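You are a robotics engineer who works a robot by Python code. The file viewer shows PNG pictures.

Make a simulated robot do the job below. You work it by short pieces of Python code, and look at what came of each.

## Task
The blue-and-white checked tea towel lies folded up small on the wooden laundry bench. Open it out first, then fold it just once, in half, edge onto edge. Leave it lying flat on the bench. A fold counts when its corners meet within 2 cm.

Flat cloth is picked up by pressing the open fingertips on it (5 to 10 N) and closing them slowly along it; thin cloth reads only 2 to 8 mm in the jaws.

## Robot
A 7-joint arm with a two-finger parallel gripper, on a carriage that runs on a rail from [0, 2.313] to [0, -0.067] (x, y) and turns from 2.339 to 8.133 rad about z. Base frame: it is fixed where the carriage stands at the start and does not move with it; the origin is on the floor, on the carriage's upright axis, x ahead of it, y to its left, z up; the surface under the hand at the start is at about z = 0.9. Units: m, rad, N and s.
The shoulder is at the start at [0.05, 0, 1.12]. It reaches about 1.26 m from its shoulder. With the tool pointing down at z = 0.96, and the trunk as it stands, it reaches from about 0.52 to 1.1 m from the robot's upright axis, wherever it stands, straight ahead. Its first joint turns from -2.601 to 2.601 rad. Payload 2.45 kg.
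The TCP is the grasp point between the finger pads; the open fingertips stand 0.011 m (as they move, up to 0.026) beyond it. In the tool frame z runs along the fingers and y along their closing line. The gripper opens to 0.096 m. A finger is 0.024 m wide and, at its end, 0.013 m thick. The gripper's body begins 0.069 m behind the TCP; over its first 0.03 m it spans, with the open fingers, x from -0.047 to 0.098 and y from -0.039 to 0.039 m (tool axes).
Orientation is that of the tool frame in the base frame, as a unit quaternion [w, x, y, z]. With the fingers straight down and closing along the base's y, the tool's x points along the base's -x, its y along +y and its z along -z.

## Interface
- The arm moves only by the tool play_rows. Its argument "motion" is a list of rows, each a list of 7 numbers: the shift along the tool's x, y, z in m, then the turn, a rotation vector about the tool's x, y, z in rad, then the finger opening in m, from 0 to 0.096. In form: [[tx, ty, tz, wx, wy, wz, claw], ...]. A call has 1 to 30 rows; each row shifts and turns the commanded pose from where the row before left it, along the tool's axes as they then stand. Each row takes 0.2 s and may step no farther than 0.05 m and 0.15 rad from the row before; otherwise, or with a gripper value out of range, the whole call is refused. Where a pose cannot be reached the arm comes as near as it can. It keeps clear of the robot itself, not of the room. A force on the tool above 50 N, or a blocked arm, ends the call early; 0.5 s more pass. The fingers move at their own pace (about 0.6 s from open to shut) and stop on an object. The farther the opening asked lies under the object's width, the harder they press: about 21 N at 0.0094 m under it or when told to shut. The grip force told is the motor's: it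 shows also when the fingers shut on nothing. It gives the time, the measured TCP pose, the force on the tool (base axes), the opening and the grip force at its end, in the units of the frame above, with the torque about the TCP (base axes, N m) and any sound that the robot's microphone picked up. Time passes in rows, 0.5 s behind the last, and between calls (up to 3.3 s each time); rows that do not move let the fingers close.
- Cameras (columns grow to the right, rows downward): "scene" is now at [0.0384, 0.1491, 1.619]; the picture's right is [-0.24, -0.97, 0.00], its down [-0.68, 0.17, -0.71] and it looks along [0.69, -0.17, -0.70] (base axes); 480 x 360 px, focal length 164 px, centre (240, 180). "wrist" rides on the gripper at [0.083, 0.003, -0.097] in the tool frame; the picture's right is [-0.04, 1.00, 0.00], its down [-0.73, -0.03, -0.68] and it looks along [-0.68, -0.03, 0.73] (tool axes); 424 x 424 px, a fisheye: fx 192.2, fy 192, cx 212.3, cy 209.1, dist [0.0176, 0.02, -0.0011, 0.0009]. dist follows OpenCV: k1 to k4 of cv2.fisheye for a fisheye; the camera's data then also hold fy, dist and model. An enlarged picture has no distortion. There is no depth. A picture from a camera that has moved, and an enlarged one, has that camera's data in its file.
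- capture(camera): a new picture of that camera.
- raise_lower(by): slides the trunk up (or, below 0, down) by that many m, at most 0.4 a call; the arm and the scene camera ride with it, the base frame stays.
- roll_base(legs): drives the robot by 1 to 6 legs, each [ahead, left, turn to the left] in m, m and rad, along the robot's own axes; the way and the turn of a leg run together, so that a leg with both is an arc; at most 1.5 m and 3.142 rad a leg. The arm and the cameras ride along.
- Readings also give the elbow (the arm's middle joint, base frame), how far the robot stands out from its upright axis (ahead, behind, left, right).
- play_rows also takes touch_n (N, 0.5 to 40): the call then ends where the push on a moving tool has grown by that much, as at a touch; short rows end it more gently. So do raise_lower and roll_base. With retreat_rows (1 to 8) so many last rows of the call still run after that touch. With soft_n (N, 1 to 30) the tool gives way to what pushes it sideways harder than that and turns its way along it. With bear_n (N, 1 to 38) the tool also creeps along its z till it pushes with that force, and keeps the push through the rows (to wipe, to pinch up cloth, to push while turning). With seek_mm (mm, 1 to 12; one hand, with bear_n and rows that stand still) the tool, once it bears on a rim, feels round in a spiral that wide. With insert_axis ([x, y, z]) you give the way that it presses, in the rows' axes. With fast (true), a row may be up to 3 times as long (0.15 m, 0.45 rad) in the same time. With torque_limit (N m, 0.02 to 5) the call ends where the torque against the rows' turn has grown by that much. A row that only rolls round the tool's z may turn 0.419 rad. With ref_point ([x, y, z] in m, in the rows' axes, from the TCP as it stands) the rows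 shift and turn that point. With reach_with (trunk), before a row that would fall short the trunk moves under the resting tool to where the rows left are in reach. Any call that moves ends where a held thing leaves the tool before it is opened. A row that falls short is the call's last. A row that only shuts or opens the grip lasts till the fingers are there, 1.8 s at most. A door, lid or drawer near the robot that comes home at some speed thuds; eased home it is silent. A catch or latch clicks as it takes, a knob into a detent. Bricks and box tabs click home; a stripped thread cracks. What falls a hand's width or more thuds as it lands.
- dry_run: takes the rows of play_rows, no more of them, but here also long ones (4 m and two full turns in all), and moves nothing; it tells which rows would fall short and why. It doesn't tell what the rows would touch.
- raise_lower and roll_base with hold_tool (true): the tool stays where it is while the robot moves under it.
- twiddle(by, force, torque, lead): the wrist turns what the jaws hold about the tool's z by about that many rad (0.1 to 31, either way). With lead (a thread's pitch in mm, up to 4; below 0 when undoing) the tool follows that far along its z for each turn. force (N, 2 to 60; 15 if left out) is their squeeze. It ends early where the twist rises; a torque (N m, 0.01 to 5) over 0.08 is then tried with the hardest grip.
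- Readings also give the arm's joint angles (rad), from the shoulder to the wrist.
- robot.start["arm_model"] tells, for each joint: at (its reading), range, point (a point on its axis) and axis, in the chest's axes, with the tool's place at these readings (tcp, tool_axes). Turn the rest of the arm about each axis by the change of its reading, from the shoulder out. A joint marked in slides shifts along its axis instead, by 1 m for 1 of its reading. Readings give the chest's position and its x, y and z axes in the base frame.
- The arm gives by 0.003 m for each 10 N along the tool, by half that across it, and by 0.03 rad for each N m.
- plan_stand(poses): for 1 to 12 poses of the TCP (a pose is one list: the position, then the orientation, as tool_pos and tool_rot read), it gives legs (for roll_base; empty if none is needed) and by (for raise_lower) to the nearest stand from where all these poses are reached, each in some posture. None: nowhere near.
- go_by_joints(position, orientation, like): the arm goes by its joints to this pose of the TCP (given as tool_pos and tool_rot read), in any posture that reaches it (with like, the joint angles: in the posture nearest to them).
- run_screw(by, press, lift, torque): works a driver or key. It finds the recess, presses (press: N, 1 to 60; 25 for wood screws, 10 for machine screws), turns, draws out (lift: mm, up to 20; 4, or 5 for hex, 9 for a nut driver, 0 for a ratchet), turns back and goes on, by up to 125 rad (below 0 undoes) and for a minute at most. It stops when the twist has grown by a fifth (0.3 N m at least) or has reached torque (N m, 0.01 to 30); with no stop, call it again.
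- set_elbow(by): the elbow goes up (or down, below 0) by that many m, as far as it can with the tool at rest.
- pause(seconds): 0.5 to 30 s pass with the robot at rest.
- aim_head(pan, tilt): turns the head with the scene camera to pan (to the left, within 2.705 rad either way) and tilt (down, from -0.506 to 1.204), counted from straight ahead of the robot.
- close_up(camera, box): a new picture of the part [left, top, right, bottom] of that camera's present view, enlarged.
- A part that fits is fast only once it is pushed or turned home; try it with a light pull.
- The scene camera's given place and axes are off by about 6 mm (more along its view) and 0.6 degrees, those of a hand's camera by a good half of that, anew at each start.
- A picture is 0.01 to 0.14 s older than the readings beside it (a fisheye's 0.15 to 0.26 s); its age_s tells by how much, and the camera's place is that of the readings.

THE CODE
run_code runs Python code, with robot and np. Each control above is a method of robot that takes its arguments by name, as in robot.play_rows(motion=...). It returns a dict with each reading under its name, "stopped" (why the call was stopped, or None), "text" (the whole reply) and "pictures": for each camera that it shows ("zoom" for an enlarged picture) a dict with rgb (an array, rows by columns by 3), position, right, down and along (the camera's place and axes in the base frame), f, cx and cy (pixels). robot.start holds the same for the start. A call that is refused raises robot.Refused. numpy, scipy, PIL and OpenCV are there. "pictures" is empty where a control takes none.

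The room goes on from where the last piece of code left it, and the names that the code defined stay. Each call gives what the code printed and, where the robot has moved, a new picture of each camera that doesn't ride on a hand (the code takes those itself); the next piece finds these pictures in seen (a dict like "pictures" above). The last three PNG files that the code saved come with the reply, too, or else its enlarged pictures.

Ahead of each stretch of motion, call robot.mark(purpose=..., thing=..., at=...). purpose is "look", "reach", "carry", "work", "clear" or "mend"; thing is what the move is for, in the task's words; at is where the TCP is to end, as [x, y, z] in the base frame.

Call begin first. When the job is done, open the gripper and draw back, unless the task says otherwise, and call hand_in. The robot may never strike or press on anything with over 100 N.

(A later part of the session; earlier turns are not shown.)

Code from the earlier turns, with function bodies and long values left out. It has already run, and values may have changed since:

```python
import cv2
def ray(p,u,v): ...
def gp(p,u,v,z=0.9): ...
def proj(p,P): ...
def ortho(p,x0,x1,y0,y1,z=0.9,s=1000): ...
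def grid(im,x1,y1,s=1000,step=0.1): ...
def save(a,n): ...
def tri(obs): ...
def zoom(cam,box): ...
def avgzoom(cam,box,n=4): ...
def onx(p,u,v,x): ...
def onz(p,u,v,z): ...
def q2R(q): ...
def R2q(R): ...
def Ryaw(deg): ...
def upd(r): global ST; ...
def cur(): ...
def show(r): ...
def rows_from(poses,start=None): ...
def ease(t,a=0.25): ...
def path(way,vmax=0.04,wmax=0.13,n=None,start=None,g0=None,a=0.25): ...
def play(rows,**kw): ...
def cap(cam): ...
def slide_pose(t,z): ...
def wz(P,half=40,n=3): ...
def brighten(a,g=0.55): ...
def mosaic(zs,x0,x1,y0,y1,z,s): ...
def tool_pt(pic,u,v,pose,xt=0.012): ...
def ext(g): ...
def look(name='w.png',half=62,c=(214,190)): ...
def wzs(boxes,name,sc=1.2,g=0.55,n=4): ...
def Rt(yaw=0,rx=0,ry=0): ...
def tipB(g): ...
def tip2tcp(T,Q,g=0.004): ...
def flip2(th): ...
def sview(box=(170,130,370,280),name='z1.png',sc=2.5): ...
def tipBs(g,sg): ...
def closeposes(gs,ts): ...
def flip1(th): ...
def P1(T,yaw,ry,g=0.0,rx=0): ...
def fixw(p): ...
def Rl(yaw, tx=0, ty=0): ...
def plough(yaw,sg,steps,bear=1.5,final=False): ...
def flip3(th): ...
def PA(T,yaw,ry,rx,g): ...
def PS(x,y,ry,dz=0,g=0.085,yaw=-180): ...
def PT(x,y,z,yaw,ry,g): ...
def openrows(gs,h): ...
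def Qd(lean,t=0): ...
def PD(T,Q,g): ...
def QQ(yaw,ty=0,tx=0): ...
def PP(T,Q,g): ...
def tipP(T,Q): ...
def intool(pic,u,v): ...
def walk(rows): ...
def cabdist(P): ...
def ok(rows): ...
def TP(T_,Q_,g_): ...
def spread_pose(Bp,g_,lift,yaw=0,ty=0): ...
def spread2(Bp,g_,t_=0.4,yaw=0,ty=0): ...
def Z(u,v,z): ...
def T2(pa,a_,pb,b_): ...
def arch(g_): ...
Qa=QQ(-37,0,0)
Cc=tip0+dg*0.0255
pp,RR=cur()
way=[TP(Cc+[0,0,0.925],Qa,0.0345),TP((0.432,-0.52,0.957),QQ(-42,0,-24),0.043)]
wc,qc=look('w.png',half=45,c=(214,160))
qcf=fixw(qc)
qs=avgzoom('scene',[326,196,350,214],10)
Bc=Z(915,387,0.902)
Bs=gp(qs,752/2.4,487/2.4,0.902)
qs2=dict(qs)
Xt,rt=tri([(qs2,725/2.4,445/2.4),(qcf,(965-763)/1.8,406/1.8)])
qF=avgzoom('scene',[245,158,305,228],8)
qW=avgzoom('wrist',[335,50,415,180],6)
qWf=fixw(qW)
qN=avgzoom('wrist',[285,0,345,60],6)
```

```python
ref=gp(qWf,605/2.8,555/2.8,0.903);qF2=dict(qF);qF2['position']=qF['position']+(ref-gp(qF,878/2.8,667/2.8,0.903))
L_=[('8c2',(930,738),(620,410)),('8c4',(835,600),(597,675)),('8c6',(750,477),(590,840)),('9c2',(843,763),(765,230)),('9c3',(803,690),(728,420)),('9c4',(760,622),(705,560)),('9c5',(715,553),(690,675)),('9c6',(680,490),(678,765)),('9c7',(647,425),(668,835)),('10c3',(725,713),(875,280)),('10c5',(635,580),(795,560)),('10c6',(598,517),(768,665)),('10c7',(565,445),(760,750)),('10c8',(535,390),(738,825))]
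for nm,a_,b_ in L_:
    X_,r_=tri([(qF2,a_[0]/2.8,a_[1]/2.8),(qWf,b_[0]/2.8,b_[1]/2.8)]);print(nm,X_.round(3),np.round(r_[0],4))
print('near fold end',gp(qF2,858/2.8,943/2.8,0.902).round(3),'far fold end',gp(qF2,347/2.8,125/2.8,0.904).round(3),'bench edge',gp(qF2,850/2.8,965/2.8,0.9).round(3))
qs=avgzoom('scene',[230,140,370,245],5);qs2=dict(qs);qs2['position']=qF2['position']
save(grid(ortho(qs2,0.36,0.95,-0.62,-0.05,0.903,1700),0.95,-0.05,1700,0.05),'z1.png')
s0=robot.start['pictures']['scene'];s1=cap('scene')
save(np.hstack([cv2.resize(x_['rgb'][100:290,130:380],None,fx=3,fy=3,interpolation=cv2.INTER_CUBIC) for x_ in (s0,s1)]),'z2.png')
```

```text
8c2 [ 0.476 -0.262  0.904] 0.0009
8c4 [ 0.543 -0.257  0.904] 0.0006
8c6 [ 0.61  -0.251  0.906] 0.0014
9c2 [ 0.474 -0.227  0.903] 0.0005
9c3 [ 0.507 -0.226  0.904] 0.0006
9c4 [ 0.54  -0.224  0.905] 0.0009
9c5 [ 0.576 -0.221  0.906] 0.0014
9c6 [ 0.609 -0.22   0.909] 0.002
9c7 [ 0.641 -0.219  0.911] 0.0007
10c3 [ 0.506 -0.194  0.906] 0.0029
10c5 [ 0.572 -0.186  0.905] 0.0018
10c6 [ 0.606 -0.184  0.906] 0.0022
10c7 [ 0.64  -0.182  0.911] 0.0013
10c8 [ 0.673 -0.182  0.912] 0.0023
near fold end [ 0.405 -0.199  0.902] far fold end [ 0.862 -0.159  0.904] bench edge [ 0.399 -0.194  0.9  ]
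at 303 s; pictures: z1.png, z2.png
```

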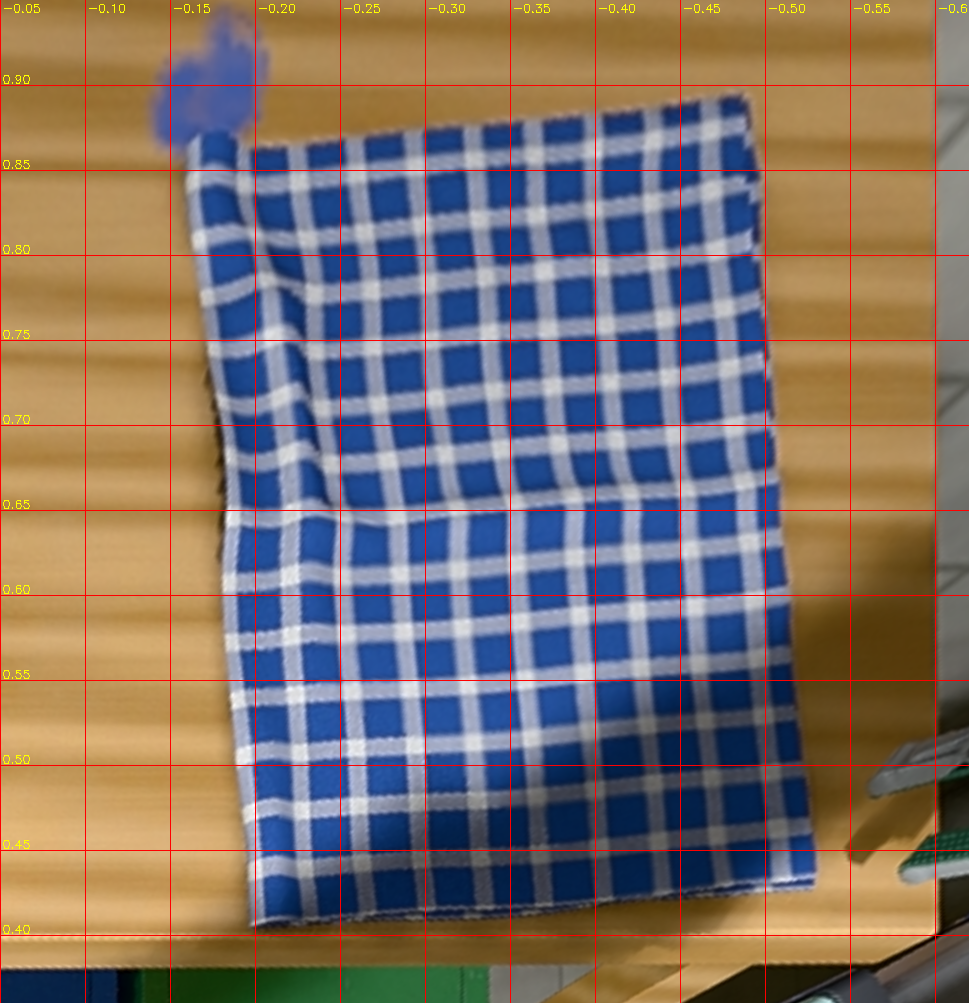

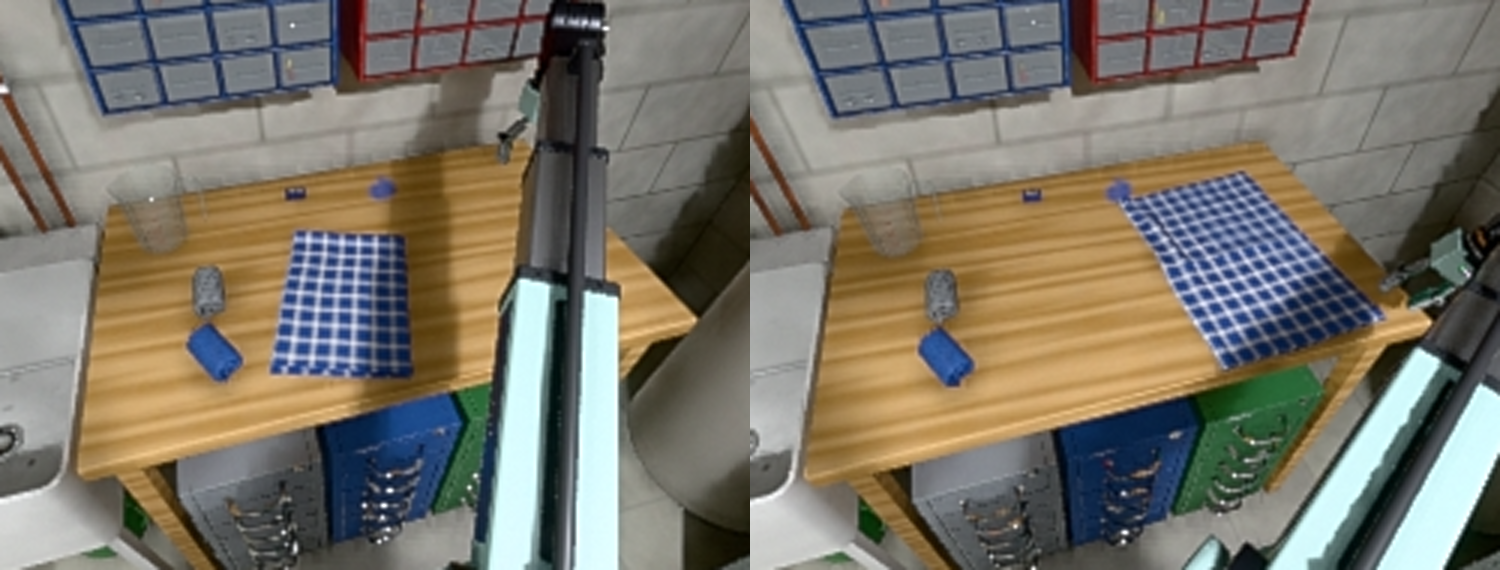

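```python
way=[(np.array([0.385,-0.55,1.09]),QQ(-42,0,-14),0.085)]
rows=path(way,vmax=0.035,wmax=0.1)
if ok(rows):
    robot.mark(purpose='clear',thing='folded tea towel',at=[0.385,-0.55,1.09])
    play(rows)
sview([230,140,370,245])
wc=cap('wrist');qs_=[wz([0.885,-0.488,0.903],12,6),wz([0.428,-0.523,0.903],16,6)]
save(np.hstack([brighten(cv2.resize(x_['rgb'],None,fx=1.7,fy=1.7,interpolation=cv2.INTER_CUBIC),0.7) for x_ in qs_]),'w.png');qsf=[fixw(x_) for x_ in qs_]
qs=avgzoom('scene',[284,150,304,165],10);save(brighten(cv2.resize(qs['rgb'],None,fx=2.2,fy=2.2,interpolation=cv2.INTER_CUBIC),0.6),'z2.png')
```

```text
{'stopped': None, 'time': 304.6, 'tool_pos': [0.3825, -0.5507, 1.093], 'tool_rot': [0.046, 0.357, 0.926, 0.115], 'force': [0.6, 0.7, -0.6], 'ft_torque': [0.03, 0.01, -0.02], 'finger_gap': 0.0849, 'grip_force': 0.1, 'joint angles': [1.082, 1.85, 0.101, 0.101, 0.251, -1.925, -0.271]}
at 305 s; pictures: scene, z1.png, w.png, z2.png
```

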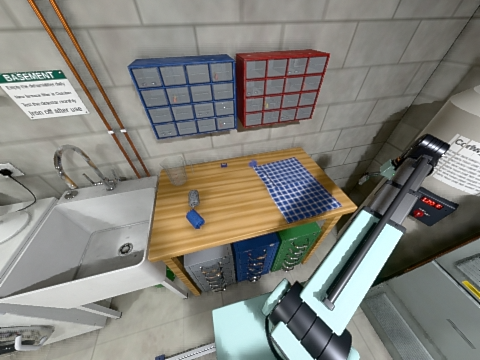

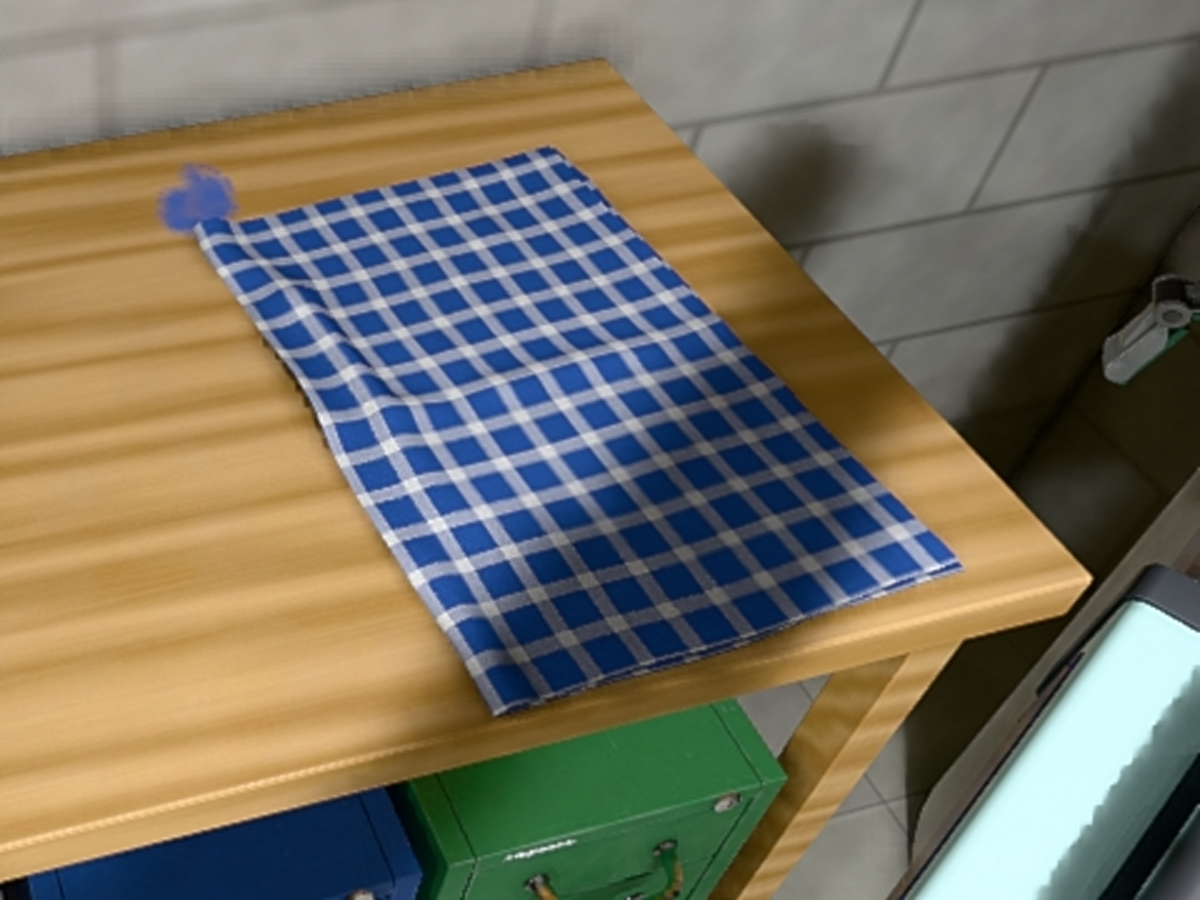

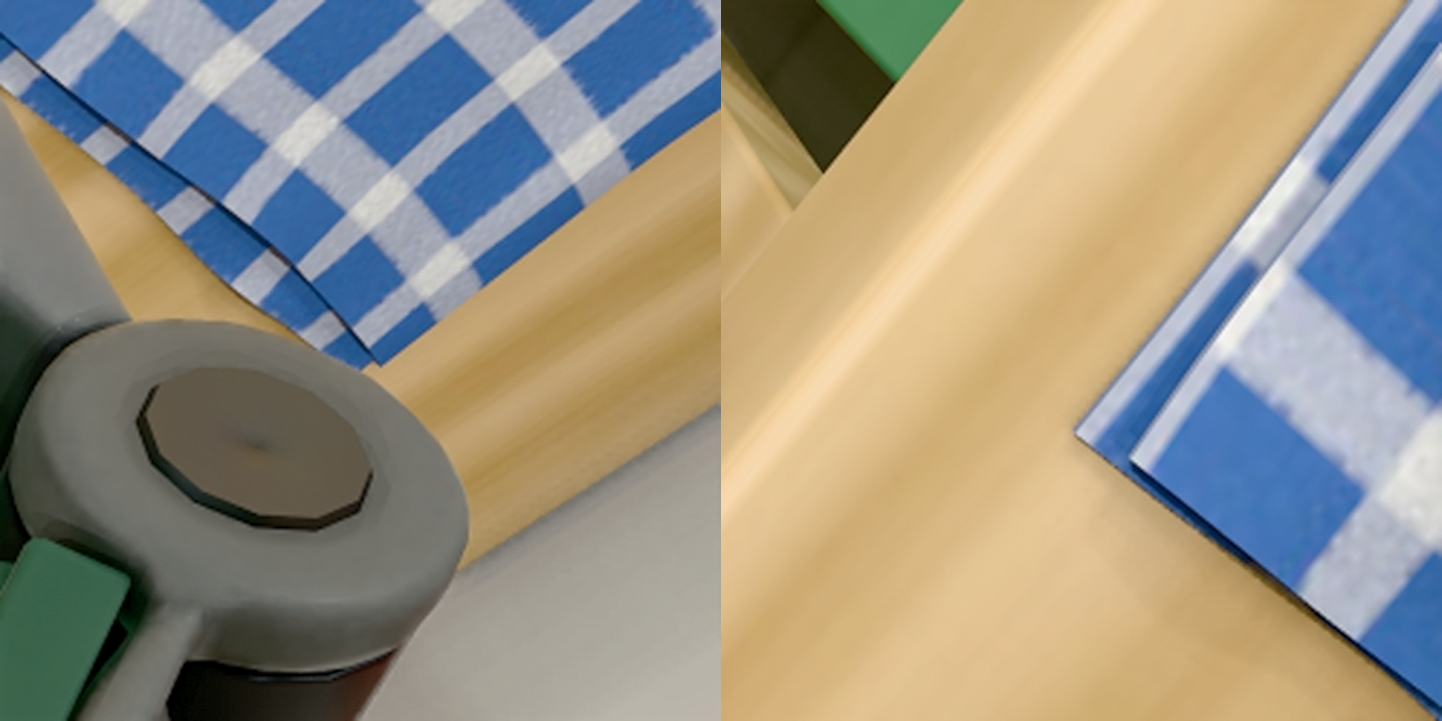

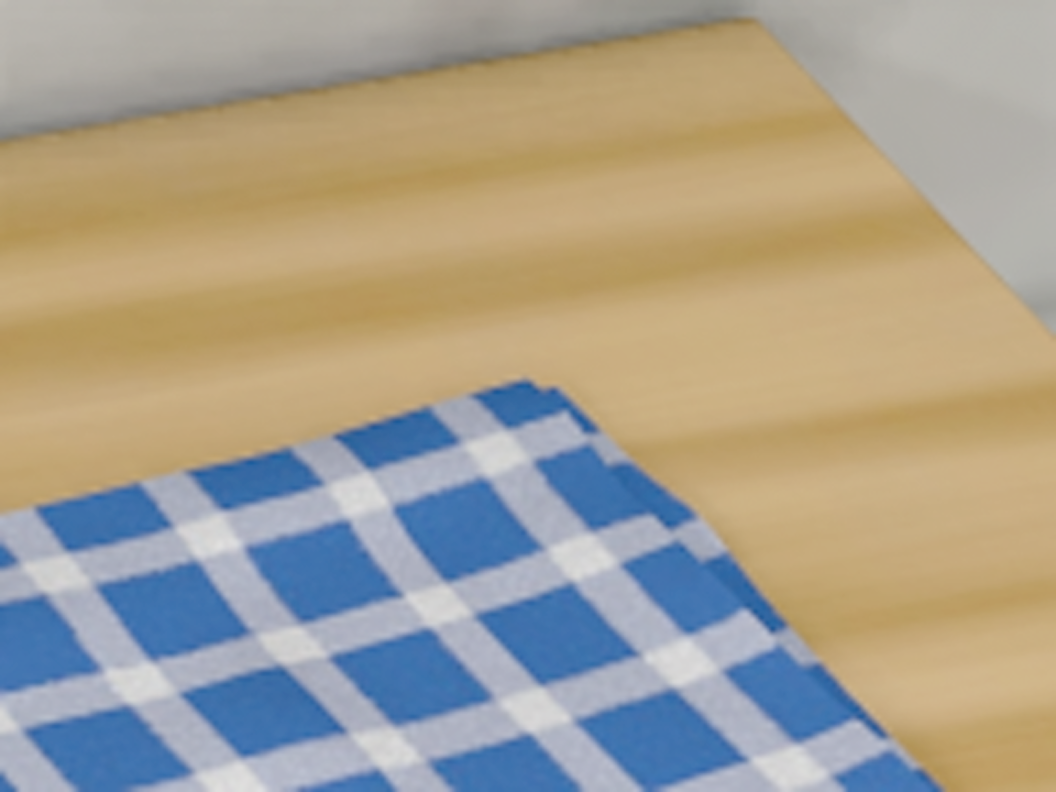

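```python
a_=gp(qs,528/2.2,378/2.2,0.904);b_=gp(qs,556/2.2,388/2.2,0.902);print('scene',(a_-b_).round(4),np.linalg.norm(a_-b_).round(4))
a_=gp(qsf[0],381/1.7,366/1.7,0.904);b_=gp(qsf[0],361/1.7,371/1.7,0.902);print('wrist',(a_-b_).round(4),np.linalg.norm(a_-b_).round(4))
a_=gp(qsf[1],(1131-721)/1.7,460/1.7,0.9055);b_=gp(qsf[1],(1076-721)/1.7,432/1.7,0.902);print('front',(a_-b_).round(4),np.linalg.norm(a_-b_).round(4))
```

```text
scene [0.0022 0.0057 0.002 ] 0.0064
wrist [-0.001   0.0033  0.002 ] 0.004
front [0.0051 0.0021 0.0035] 0.0066
at 305 s; pictures: none, as the robot has not moved
```

Request:
hand_in()

```text
Handed in.
```

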